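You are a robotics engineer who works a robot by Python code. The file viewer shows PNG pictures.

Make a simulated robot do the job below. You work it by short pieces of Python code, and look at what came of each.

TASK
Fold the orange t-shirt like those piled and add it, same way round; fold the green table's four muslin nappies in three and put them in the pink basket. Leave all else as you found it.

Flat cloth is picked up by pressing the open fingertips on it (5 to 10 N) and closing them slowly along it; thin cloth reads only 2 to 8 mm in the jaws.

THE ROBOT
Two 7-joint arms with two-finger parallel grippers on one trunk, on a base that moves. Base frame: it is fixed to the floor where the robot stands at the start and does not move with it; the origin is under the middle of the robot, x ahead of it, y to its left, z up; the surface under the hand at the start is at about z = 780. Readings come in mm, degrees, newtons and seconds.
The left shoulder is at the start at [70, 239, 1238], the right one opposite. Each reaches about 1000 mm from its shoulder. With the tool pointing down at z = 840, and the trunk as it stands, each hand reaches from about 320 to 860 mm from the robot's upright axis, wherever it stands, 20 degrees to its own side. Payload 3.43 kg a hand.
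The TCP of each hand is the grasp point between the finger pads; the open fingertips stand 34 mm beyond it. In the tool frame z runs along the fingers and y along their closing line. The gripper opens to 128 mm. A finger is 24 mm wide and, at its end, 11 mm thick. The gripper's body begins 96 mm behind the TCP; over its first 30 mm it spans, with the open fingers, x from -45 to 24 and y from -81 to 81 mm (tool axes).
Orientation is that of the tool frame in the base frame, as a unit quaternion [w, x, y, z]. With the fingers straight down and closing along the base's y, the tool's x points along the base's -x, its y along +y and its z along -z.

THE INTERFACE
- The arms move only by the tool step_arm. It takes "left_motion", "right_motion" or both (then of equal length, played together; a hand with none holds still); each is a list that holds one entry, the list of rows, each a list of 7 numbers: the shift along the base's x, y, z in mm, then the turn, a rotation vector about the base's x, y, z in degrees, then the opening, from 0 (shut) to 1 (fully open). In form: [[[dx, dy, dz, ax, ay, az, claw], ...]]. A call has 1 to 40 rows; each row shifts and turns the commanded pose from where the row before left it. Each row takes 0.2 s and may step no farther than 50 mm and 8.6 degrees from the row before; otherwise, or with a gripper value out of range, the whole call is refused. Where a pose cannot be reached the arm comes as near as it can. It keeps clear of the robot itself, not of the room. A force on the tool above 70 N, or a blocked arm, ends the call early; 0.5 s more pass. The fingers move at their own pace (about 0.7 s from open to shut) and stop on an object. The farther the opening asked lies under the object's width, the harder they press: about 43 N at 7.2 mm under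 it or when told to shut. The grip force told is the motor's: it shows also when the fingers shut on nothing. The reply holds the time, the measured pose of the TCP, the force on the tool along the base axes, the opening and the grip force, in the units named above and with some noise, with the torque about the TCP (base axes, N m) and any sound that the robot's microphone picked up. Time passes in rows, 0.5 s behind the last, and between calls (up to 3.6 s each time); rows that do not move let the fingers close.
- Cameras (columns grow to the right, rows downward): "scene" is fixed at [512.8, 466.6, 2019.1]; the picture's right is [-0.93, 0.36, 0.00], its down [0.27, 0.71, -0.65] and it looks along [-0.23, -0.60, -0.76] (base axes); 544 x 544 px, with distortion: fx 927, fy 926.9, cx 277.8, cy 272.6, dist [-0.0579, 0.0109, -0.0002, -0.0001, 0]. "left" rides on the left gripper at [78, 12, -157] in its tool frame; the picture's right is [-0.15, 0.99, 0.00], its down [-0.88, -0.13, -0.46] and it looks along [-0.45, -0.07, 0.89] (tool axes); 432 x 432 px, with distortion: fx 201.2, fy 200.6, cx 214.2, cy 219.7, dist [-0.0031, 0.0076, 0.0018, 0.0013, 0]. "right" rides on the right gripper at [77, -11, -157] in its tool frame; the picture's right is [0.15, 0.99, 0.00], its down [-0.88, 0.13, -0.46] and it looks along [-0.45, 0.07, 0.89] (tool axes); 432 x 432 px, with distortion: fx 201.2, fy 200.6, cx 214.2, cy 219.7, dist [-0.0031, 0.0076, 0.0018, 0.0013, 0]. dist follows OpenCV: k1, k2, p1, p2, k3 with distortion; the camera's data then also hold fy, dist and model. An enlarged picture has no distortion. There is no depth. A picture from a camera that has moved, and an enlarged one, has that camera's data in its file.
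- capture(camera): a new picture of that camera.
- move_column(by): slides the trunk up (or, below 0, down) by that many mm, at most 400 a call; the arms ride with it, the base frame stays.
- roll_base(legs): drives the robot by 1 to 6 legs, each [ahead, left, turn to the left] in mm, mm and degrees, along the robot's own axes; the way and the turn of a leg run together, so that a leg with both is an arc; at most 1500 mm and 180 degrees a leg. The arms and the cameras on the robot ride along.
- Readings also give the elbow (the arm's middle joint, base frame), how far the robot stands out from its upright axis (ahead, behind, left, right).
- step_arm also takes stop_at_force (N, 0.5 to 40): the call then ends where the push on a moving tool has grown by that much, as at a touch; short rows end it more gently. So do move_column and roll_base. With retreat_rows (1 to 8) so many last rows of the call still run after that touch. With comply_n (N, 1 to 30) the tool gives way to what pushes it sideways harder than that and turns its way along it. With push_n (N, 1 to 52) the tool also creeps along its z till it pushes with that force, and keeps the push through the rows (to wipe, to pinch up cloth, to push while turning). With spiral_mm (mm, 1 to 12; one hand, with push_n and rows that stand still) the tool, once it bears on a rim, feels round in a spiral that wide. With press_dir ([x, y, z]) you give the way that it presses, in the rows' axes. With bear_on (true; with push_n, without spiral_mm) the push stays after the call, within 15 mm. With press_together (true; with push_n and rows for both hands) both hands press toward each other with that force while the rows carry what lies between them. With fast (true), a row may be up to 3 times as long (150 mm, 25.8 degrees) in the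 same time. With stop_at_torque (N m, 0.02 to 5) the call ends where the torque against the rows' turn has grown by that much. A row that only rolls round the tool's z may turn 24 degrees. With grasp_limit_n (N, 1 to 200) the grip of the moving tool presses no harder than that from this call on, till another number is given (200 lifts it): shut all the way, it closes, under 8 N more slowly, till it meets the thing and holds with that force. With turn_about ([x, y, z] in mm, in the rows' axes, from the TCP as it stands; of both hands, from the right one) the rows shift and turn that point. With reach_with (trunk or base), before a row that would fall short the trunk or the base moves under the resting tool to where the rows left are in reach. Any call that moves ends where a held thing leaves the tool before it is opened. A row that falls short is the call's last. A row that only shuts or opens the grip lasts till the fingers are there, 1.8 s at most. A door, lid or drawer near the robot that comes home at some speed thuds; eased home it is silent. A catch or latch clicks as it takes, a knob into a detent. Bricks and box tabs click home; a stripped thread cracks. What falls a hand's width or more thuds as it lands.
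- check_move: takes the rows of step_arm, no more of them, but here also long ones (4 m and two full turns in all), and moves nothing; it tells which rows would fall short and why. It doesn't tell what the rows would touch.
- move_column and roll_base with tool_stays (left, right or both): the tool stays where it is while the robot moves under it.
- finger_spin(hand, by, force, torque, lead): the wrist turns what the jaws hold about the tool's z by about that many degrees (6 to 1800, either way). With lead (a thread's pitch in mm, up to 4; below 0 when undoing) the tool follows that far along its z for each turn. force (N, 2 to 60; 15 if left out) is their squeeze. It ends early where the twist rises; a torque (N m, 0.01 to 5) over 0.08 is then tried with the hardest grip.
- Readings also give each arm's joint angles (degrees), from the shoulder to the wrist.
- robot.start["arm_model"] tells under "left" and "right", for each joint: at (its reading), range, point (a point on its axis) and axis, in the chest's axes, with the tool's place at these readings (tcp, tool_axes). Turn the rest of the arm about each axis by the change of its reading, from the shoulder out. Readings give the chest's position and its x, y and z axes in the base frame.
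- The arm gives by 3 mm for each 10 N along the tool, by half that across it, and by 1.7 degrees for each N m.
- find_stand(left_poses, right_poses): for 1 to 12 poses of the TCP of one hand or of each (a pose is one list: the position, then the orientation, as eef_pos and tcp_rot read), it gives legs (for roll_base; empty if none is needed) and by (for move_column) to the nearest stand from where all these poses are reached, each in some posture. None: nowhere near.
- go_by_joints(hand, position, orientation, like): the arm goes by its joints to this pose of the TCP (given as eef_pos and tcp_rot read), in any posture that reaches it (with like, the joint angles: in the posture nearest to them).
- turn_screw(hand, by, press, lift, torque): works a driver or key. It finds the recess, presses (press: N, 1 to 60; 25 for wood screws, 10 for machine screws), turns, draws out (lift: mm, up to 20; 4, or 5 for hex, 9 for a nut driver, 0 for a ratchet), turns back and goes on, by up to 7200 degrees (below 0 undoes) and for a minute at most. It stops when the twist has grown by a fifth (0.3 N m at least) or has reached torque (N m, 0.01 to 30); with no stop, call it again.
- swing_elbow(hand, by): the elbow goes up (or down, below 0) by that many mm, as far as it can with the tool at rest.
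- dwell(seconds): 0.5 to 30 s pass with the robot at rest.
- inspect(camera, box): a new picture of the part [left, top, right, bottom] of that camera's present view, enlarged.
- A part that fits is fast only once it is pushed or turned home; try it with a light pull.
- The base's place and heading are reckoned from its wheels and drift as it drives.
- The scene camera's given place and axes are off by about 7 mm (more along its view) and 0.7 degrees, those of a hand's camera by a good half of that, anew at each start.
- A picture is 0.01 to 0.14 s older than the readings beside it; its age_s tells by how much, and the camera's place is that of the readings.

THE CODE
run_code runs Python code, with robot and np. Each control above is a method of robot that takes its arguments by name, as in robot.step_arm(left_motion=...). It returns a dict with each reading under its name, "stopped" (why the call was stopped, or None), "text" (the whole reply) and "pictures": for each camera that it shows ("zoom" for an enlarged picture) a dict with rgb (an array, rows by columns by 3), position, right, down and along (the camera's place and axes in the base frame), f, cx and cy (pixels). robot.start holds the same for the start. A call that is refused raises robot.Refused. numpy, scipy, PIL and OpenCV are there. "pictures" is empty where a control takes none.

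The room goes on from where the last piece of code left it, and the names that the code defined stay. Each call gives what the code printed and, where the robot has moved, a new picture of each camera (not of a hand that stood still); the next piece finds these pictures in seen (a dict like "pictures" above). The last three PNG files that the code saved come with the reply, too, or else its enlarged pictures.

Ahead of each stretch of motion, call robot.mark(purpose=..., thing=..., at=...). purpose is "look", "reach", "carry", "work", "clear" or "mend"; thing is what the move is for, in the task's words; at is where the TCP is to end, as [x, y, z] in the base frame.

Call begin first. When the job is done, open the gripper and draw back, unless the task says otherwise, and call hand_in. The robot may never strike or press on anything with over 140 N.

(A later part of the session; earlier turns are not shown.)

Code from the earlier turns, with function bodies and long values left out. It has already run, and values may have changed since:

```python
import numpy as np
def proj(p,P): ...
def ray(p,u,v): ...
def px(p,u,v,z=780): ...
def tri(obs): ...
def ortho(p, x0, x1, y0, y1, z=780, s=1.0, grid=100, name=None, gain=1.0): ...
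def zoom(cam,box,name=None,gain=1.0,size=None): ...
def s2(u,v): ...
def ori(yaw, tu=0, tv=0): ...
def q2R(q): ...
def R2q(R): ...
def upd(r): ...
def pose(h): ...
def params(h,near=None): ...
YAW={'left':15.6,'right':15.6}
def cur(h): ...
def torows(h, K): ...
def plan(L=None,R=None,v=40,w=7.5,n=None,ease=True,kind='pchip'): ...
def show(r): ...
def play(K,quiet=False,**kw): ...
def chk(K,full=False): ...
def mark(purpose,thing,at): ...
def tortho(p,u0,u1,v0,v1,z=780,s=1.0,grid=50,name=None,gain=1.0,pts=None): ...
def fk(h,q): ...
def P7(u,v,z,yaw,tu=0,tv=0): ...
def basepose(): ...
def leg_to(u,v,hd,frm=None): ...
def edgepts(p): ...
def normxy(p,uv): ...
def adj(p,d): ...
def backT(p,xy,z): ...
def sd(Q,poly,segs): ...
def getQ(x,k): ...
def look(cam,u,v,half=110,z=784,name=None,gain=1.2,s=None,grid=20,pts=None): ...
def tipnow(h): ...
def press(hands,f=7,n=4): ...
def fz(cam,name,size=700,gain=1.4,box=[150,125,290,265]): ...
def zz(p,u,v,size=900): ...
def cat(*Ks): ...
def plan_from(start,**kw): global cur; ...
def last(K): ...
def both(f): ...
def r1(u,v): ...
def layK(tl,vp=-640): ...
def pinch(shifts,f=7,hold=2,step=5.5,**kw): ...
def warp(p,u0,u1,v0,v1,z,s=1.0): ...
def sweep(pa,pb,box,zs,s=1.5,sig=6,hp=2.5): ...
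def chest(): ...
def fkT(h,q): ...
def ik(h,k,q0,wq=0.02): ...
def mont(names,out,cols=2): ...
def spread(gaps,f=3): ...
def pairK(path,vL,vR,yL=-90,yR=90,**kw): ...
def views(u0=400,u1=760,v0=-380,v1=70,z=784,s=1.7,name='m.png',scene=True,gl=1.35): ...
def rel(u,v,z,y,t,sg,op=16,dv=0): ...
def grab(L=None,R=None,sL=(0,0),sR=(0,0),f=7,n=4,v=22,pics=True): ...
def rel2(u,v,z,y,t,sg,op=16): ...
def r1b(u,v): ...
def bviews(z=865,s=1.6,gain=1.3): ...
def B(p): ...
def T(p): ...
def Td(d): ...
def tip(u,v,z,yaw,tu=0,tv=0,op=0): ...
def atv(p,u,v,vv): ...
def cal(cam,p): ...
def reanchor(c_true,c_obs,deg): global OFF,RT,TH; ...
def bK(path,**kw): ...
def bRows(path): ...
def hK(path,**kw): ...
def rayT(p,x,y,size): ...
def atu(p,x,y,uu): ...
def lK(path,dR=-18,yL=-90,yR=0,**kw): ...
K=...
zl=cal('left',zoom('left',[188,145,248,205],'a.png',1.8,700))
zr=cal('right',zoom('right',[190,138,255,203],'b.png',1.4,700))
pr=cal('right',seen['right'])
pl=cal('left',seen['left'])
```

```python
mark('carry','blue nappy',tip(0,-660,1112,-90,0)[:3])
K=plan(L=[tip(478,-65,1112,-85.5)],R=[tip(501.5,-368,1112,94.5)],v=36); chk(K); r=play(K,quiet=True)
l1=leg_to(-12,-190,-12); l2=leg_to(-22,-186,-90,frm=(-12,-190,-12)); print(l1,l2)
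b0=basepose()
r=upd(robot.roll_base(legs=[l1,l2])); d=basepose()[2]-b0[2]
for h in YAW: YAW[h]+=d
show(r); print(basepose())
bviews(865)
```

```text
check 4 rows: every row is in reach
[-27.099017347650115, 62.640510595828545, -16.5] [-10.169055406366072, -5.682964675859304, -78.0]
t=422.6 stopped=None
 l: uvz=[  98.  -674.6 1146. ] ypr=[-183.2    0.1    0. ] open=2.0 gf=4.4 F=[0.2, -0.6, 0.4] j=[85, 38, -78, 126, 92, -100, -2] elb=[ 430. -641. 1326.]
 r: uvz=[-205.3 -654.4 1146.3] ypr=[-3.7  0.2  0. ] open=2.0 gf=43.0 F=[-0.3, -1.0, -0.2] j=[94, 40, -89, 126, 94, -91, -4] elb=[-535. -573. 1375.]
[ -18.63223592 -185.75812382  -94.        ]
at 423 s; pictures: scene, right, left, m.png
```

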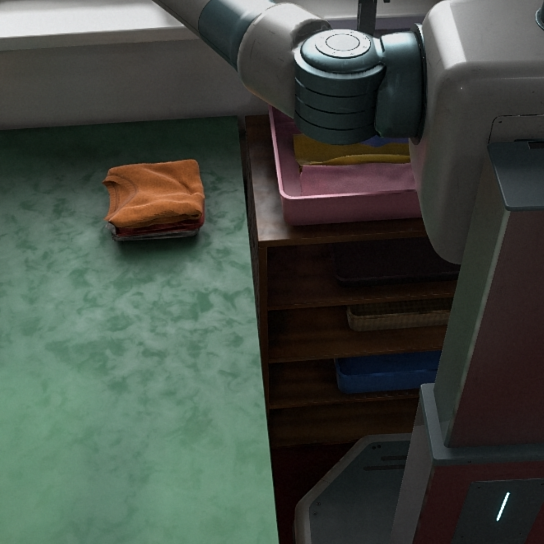

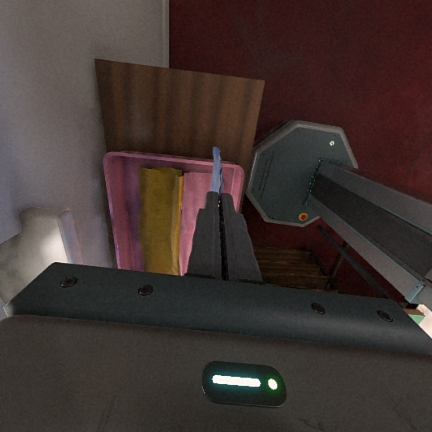

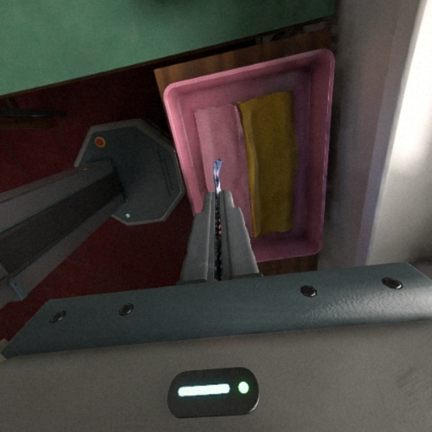

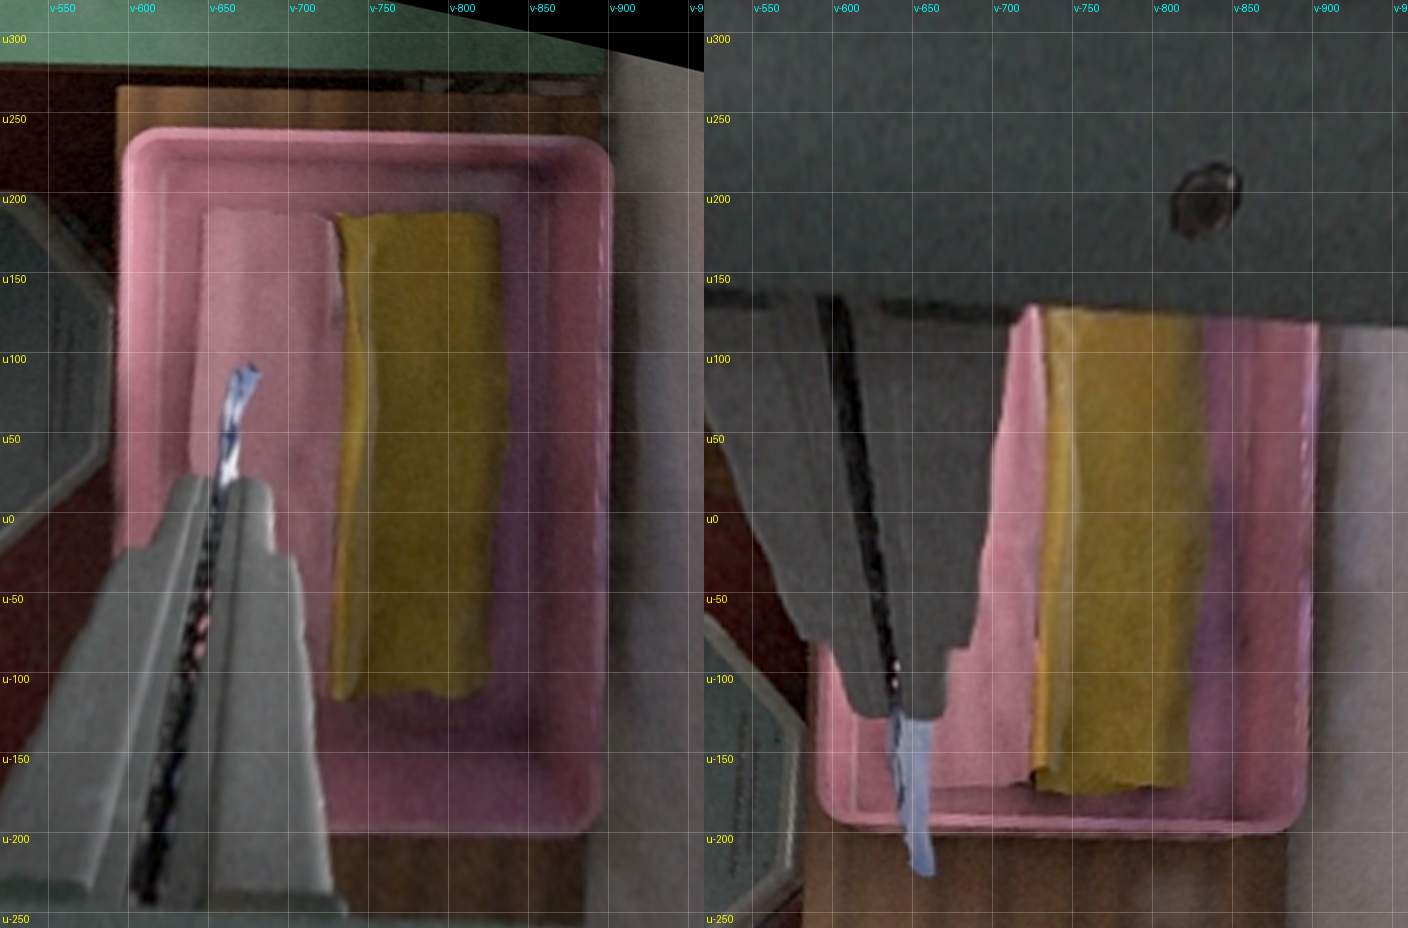

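```python
reanchor((35,-738),(19,-746),-1.2); print(basepose(),tipnow('left'),tipnow('right'))
uL_,uR_=184.5,-120
mark('carry','blue nappy',tip(32,-745,1022,-90,0,5)[:3])
K=bK([(-715,1095,3,0),(-745,1022,6,0)],v=28); chk(K); r=play(K)
zl=cal('left',zoom('left',[165,120,275,230],'a.png',1.7,700)); zr=cal('right',zoom('right',[160,115,270,225],'b.png',1.5,700)); zs=cal('scene',zoom('scene',[270,70,430,230],'c.png',1.4,700))
mont(['a.png','b.png','c.png'],'m.png')
```

```text
[ -14.35680315 -178.6691042   -92.8       ] [ 112.4211212  -664.9563625  1112.00006797] [-191.29531229 -651.1368372  1112.30027205]
check 8 rows: every row is in reach
t=425.5 stopped=None
 l: uvz=[ 184.4 -741.  1055.9] ypr=[-179.9   -0.2    6.1] open=2.0 gf=5.0 F=[0.1, 0.1, 1.0] j=[76, 47, -81, 118, 75, -92, -17] elb=[ 495. -580. 1279.]
 r: uvz=[-120.  -741.1 1056.4] ypr=[ 0.  -0.2  6. ] open=2.0 gf=43.0 F=[-0.4, -0.6, 0.3] j=[86, 28, -94, 110, 79, -84, -9] elb=[-447. -624. 1324.]
 ! left joints allow a turn about the tool's z of: [150.0, -200.0]
 ! right joints allow a turn about the tool's z of: [190.0, -160.0]
at 426 s; pictures: scene, right, left, m.png
```

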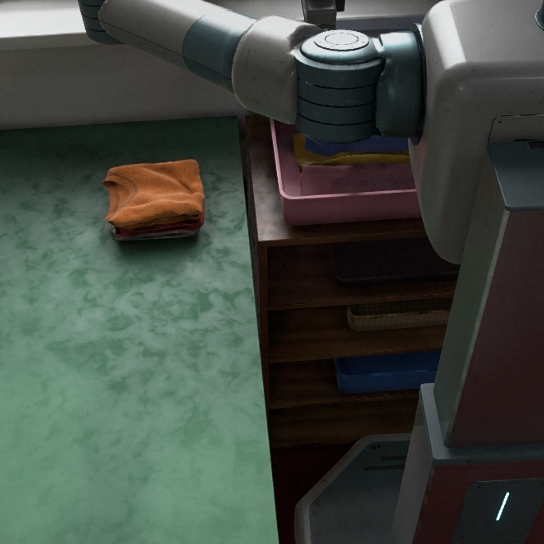

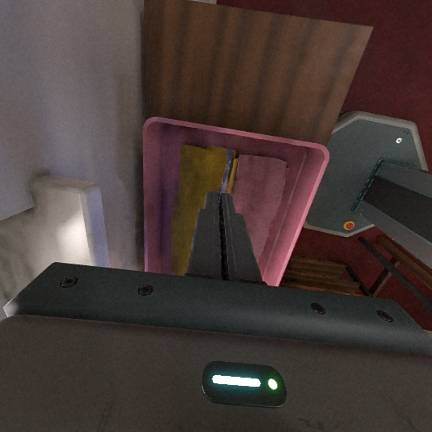

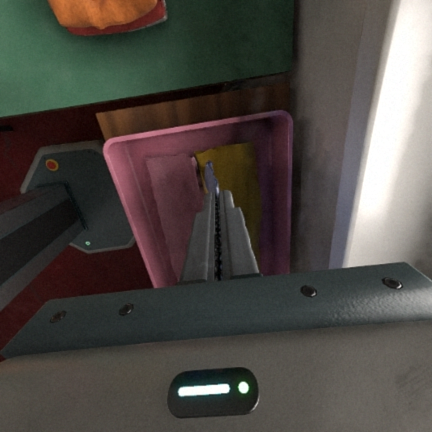

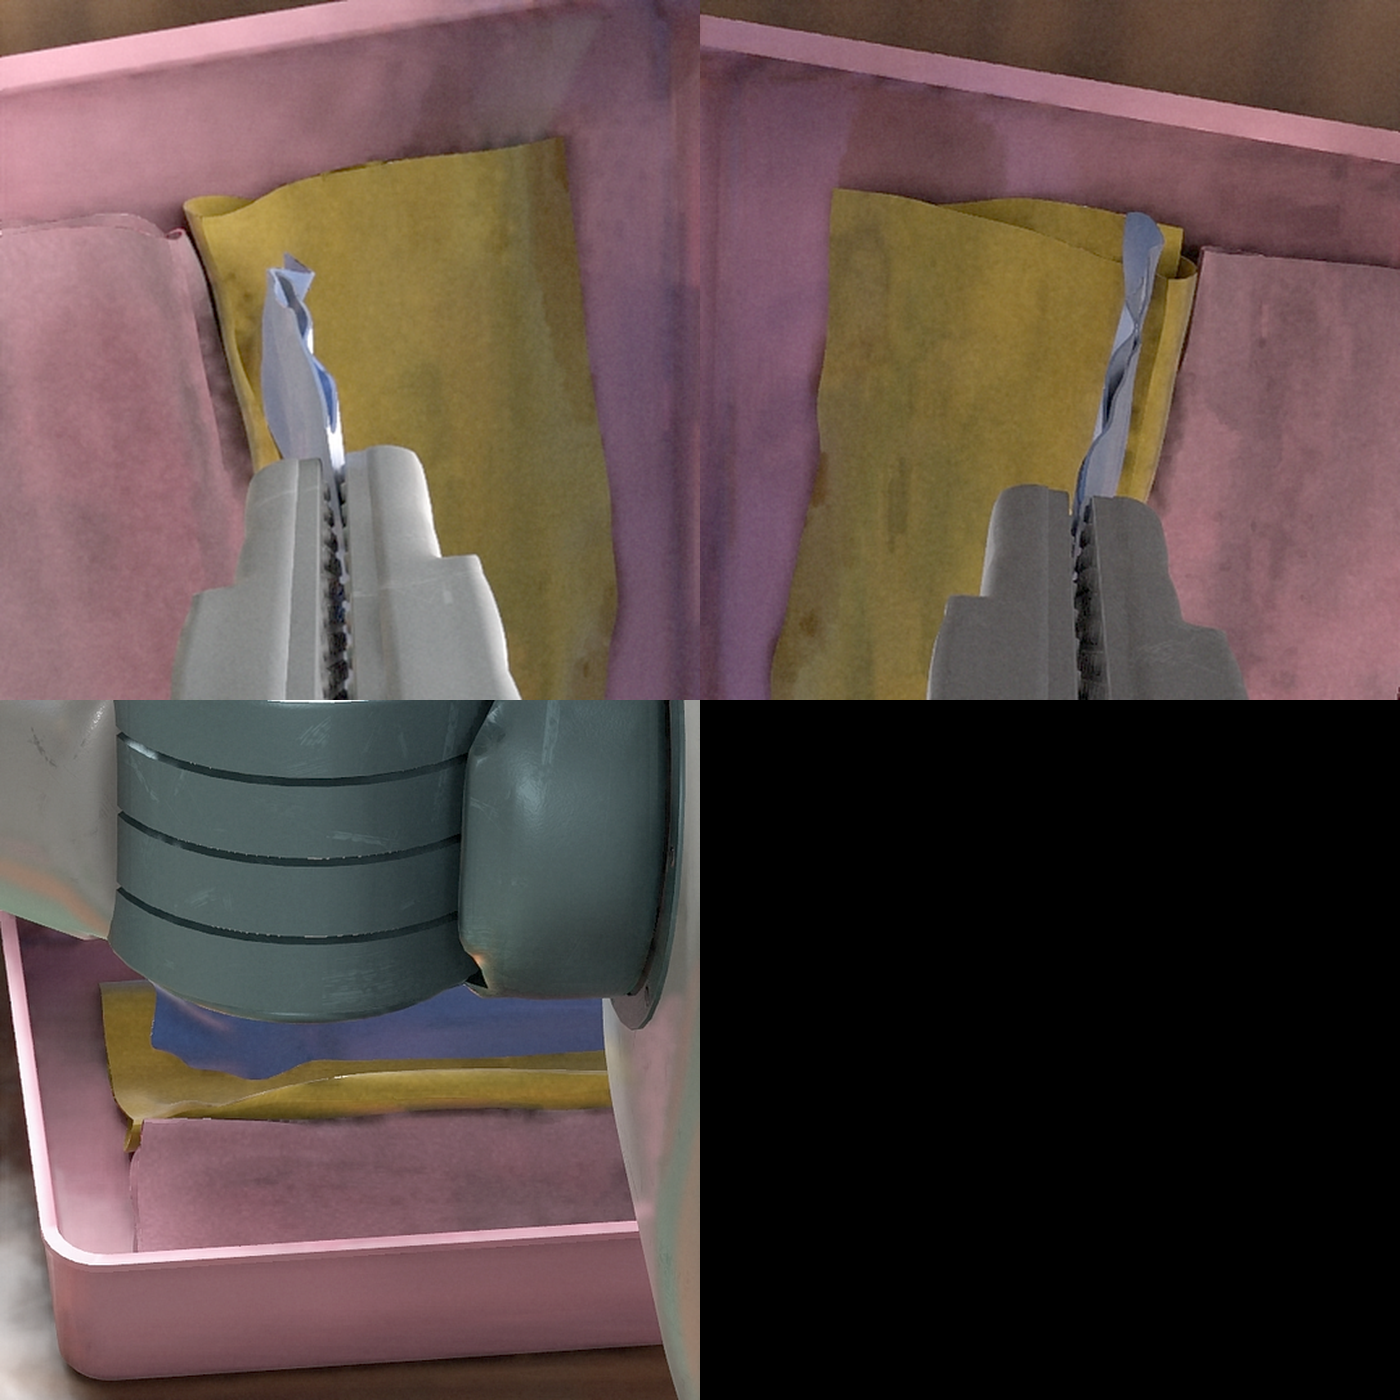

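```python
X,e=tri([zz(zl,286,254,700),zz(zs,153,347,700)]); print(T(X).round(),e)
X,e=tri([zz(zl,184,203,700),zz(zs,126,450,700)]); print('yellow corner',T(X).round(),e)
X,e=tri([zz(zl,563,137,700),zz(zs,100,282,700)]); print('yellow far corner',T(X).round(),e)
for xy in ((260,379),(400,360),(590,352)): print('blue edge',atv(*zz(zs,*xy,700),-747).round())
for xy in ((400,372),(590,371)): print('ridge',atv(*zz(zs,*xy,700),-747).round())
for xy in ((200,420),(400,415),(590,410)): print('pink far',atv(*zz(zs,*xy,700),-725).round())
```

```text
[ 191. -752.  834.] [array([-0. ,  0.1]), array([0.2, 0.1])]
yellow corner [ 205. -725.  799.] [array([-0.1, -0.4]), array([0.6, 0.1])]
yellow far corner [ 204. -846.  793.] [array([0. , 0.6]), array([-0.2,  0.2])]
blue edge [ 143. -747.  816.]
blue edge [  81. -747.  822.]
blue edge [  -5. -747.  820.]
ridge [  80. -747.  815.]
ridge [  -7. -747.  809.]
pink far [ 172. -725.  814.]
pink far [  83. -725.  810.]
pink far [  -3. -725.  806.]
at 426 s; pictures: none, as the robot has not moved
```

```python
mark('work','blue nappy',tip(32,-610,893,-90,0,3)[:3])
K=bK([(-741,1012,7,0),(-727,1003,8,0),(-704,988,8,0),(-665,958,8,0),(-631,928,7,0),(-607,899,4,0)],v=18); chk(K); r=play(K)
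bviews(800)
zl=cal('left',zoom('left',[180,110,330,230],'a.png',1.7,700)); zr=cal('right',zoom('right',[110,110,260,230],'b.png',1.5,700)); zs=cal('scene',zoom('scene',[270,70,430,230],'c.png',1.4,700))
mont(['a.png','b.png','c.png'],'m2.png')
```

```text
check 12 rows: every row is in reach
t=428.8 stopped=None
 l: uvz=[ 183.9 -604.7  933. ] ypr=[-180.     0.2    4. ] open=2.0 gf=5.0 F=[-0.7, -0.3, 0.7] j=[60, 50, -90, 133, 57, -86, -4] elb=[ 517. -532. 1206.]
 r: uvz=[-120.4 -604.5  932.8] ypr=[0.3 0.4 4.1] open=2.0 gf=43.1 F=[-0.5, -0.8, 0.3] j=[73, 28, -103, 126, 61, -83, 8] elb=[-452. -601. 1229.]
 ! left joints allow a turn about the tool's z of: [190.0, -200.0]
 ! right joints allow a turn about the tool's z of: [180.0, -200.0]
at 429 s; pictures: scene, right, left, m.png, m2.png
```

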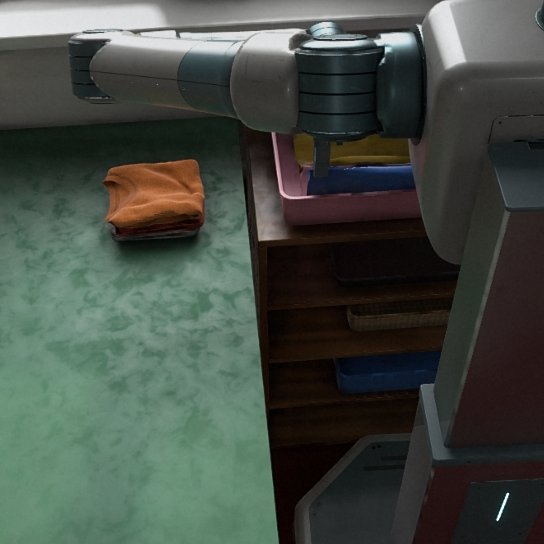

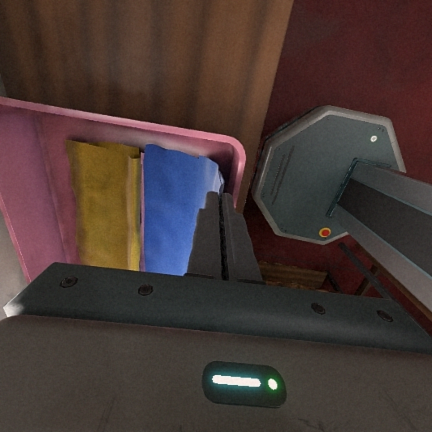

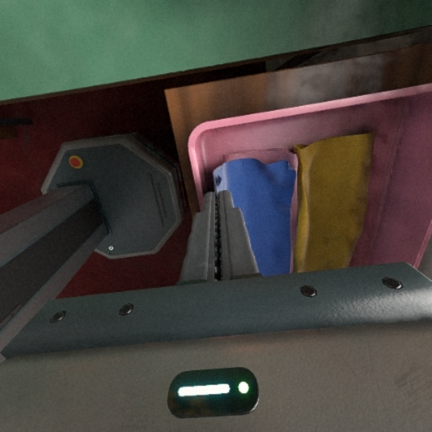

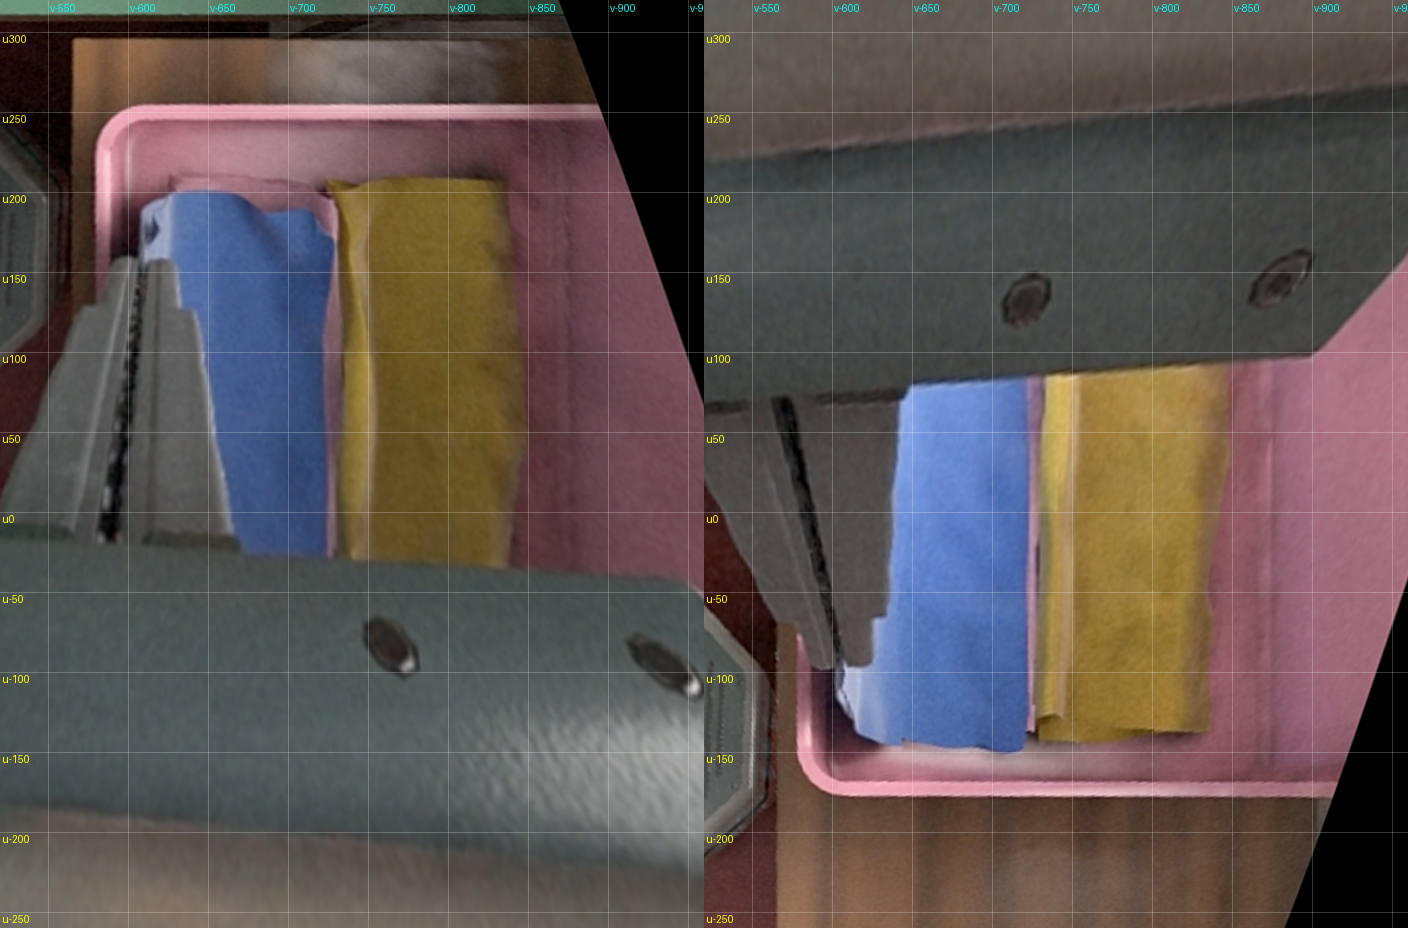

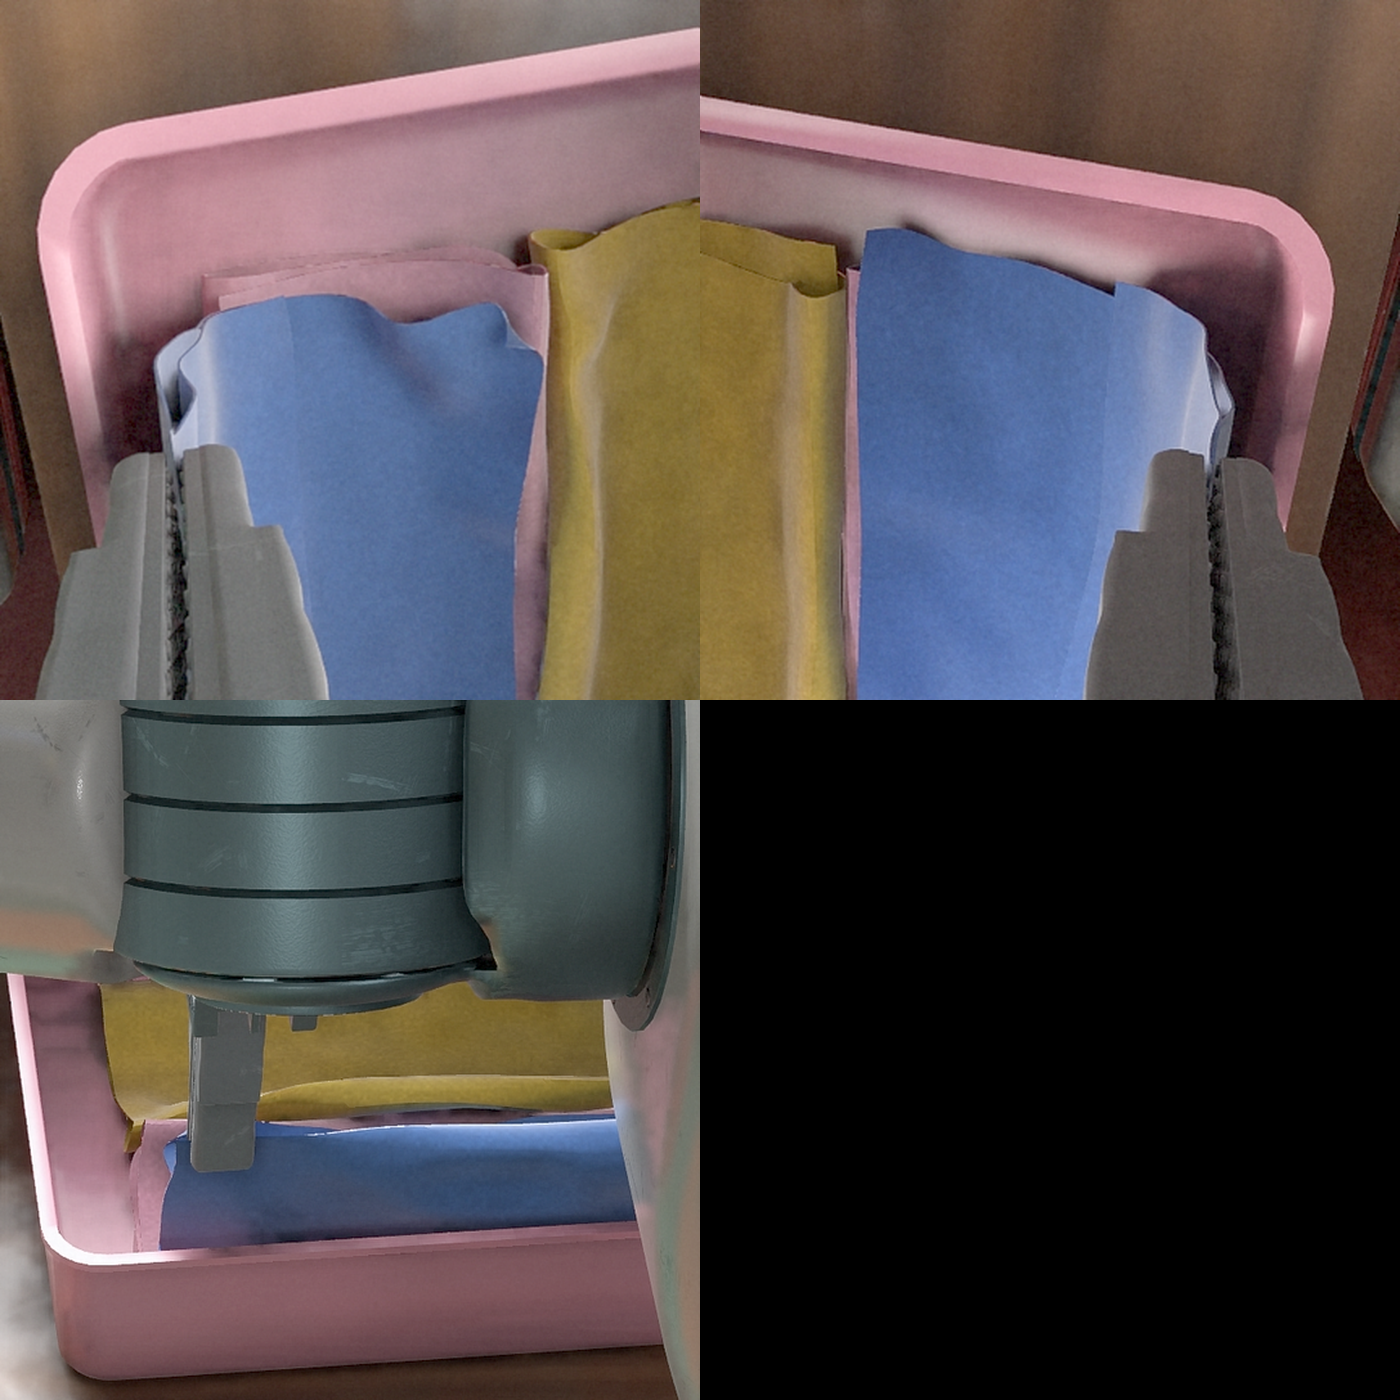

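```python
K=bK([(-609,912,1,0),(-610,921,-2,0)],v=10); r=play(K)
zl=cal('left',zoom('left',[180,130,290,220],'a.png',1.7,700)); zr=cal('right',zoom('right',[150,125,260,215],'b.png',1.5,700))
mont(['a.png','b.png'],'m2.png')
```

```text
t=430.1 stopped=None
 l: uvz=[ 184.4 -611.3  955.2] ypr=[-179.8   -0.3   -2.1] open=2.0 gf=4.3 F=[-0.1, 0.6, -0.2] j=[64, 50, -87, 130, 68, -88, -7] elb=[ 512. -544. 1221.]
 r: uvz=[-120.2 -611.1  955.5] ypr=[-0.2 -0.3 -2.1] open=2.0 gf=43.0 F=[0.1, -0.4, 0.1] j=[76, 29, -101, 123, 72, -82, 4] elb=[-454. -606. 1250.]
 ! left joints allow a turn about the tool's z of: [170.0, -190.0]
 ! right joints allow a turn about the tool's z of: [180.0, -180.0]
at 430 s; pictures: scene, right, left, m2.png
```

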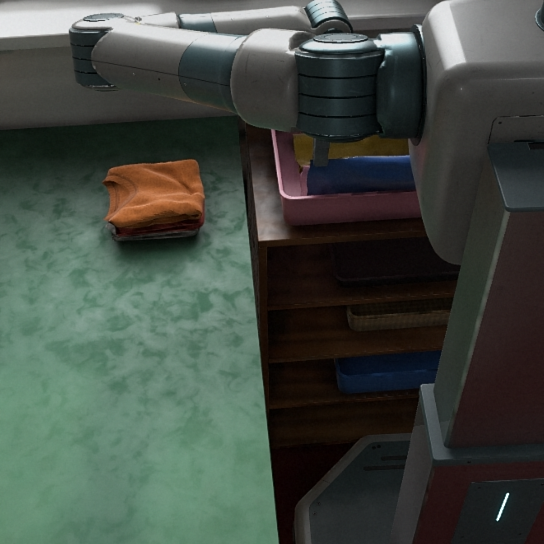

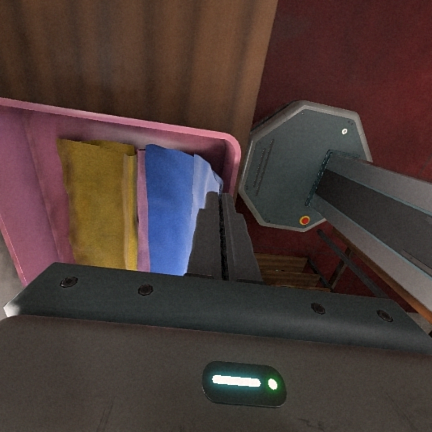

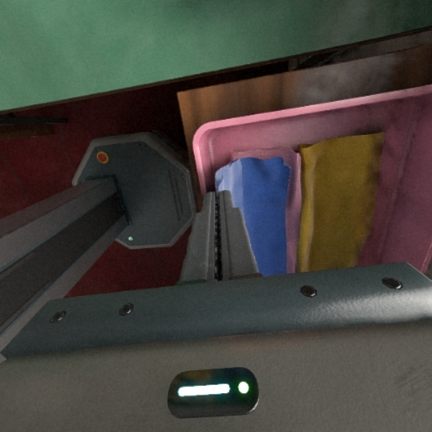

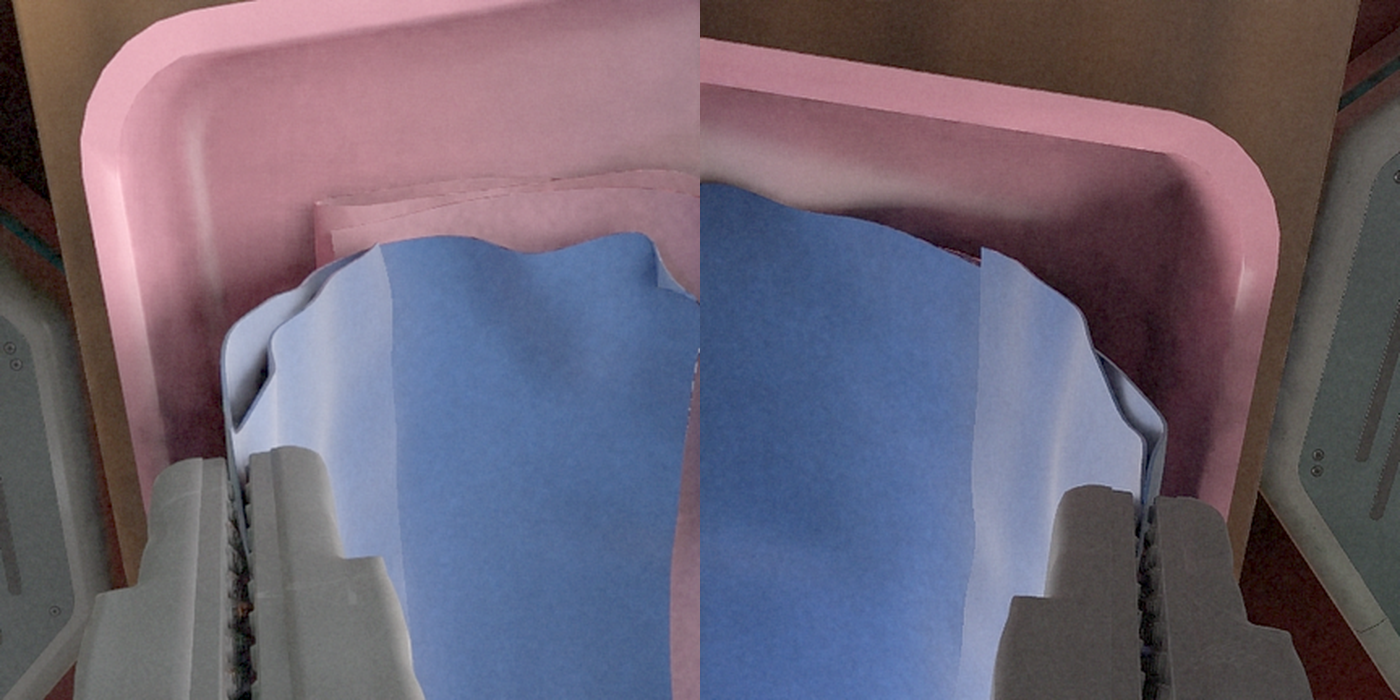

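```python
K=bK([(-595,921,0,0),(-603,917,-1,0),(-613,910,-2,0)],v=9); r=play(K)
zl=cal('left',zoom('left',[180,130,290,220],'a.png',1.7,700)); zr=cal('right',zoom('right',[150,125,260,215],'b.png',1.5,700))
mont(['a.png','b.png'],'m2.png'); bviews(800)
```

```text
t=431.6 stopped=None
 l: uvz=[ 184.2 -614.4  944. ] ypr=[-180.4    0.1   -2.1] open=2.0 gf=5.0 F=[0.8, 0.8, 0.6] j=[63, 50, -88, 128, 67, -87, -9] elb=[ 511. -542. 1216.]
 r: uvz=[-120.  -614.5  943.4] ypr=[ 0.   0.  -1.8] open=2.0 gf=43.1 F=[-0.2, -0.3, 0.5] j=[75, 29, -101, 121, 70, -81, 3] elb=[-452. -606. 1243.]
 ! left joints allow a turn about the tool's z of: [170.0, -190.0]
 ! right joints allow a turn about the tool's z of: [180.0, -180.0]
at 432 s; pictures: scene, right, left, m2.png, m.png
```

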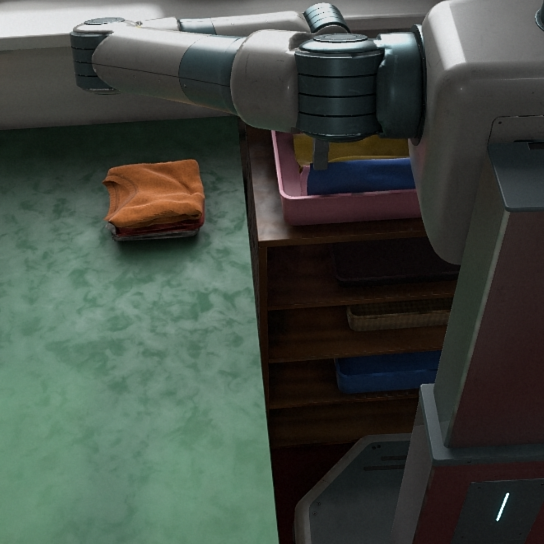

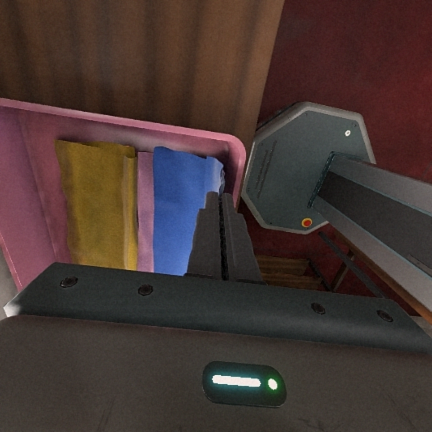

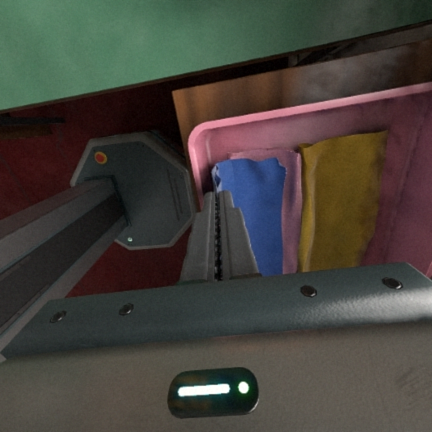

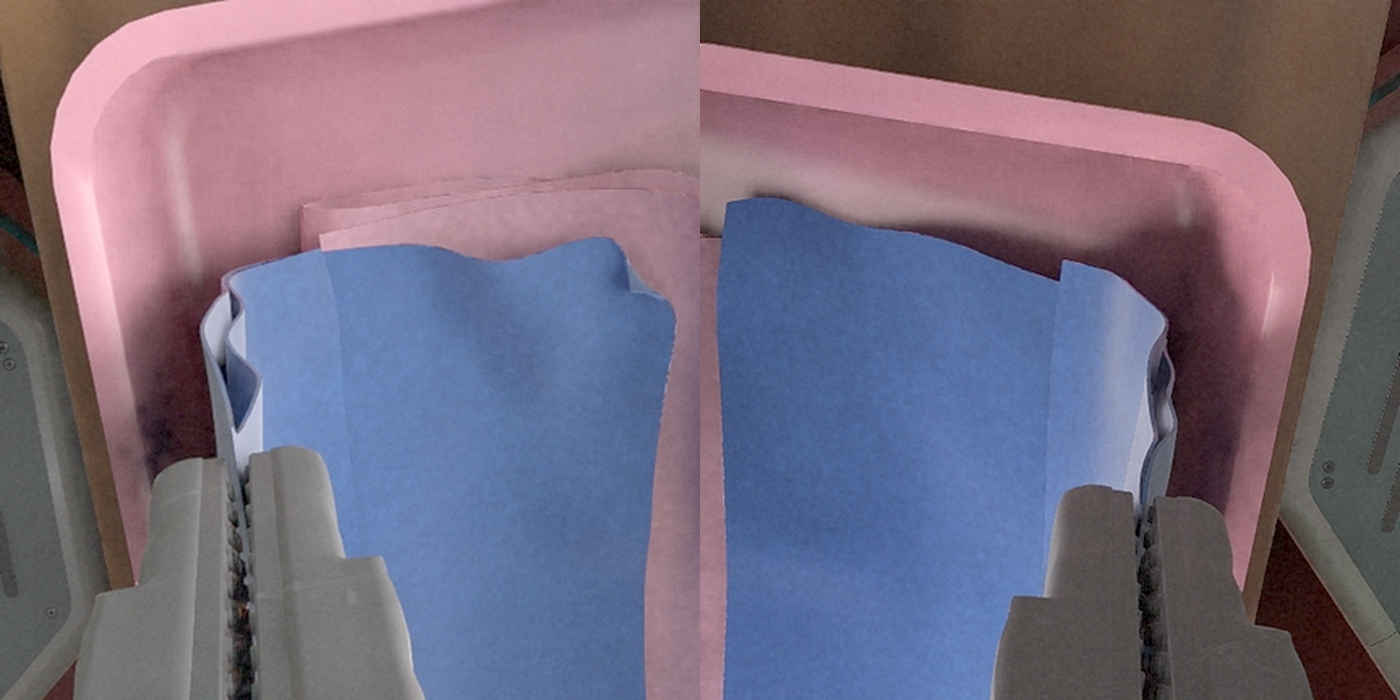

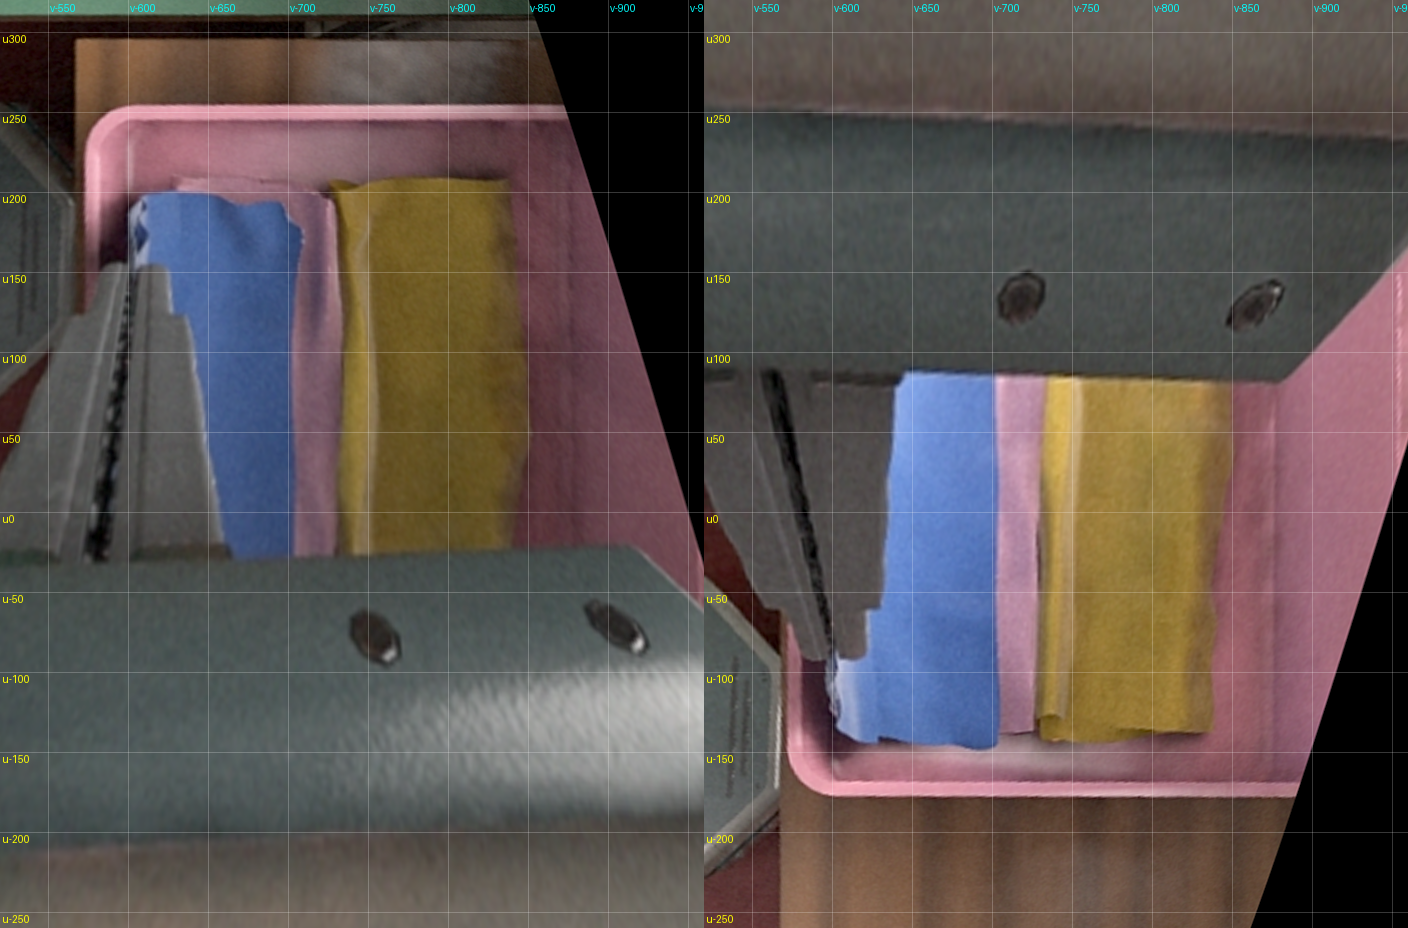

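```python
mark('work','blue nappy',tip(32,-703,813,-90,0,-18)[:3])
K=bK([(-628,898,-4,0),(-651,881,-8,0),(-674,859,-12,0),(-692,835,-16,0),(-703,814,-18,0)],v=15); chk(K); r=play(K)
zl=cal('left',zoom('left',[130,130,260,230],'a.png',1.7,700)); zr=cal('right',zoom('right',[180,125,310,225],'b.png',1.5,700)); zs=cal('scene',zoom('scene',[270,90,430,230],'c.png',1.4,700))
mont(['a.png','b.png','c.png'],'m2.png'); bviews(805)
```

```text
check 11 rows: every row is in reach
t=434.2 stopped=None
 l: uvz=[ 184.2 -712.8  846.2] ypr=[-179.9    0.1  -18. ] open=2.0 gf=5.0 F=[0.5, 1.0, -0.1] j=[61, 37, -89, 90, 82, -84, -35] elb=[ 439. -585. 1179.]
 r: uvz=[-120.  -713.4  846.2] ypr=[ -0.2   0.  -18. ] open=2.0 gf=43.1 F=[1.2, -0.1, -0.2] j=[68, 20, -99, 81, 87, -80, -30] elb=[-389. -614. 1193.]
 ! left joints allow a turn about the tool's z of: [130.0, -210.0]
 ! right joints allow a turn about the tool's z of: [200.0, -140.0]
at 434 s; pictures: scene, right, left, m2.png, m.png
```

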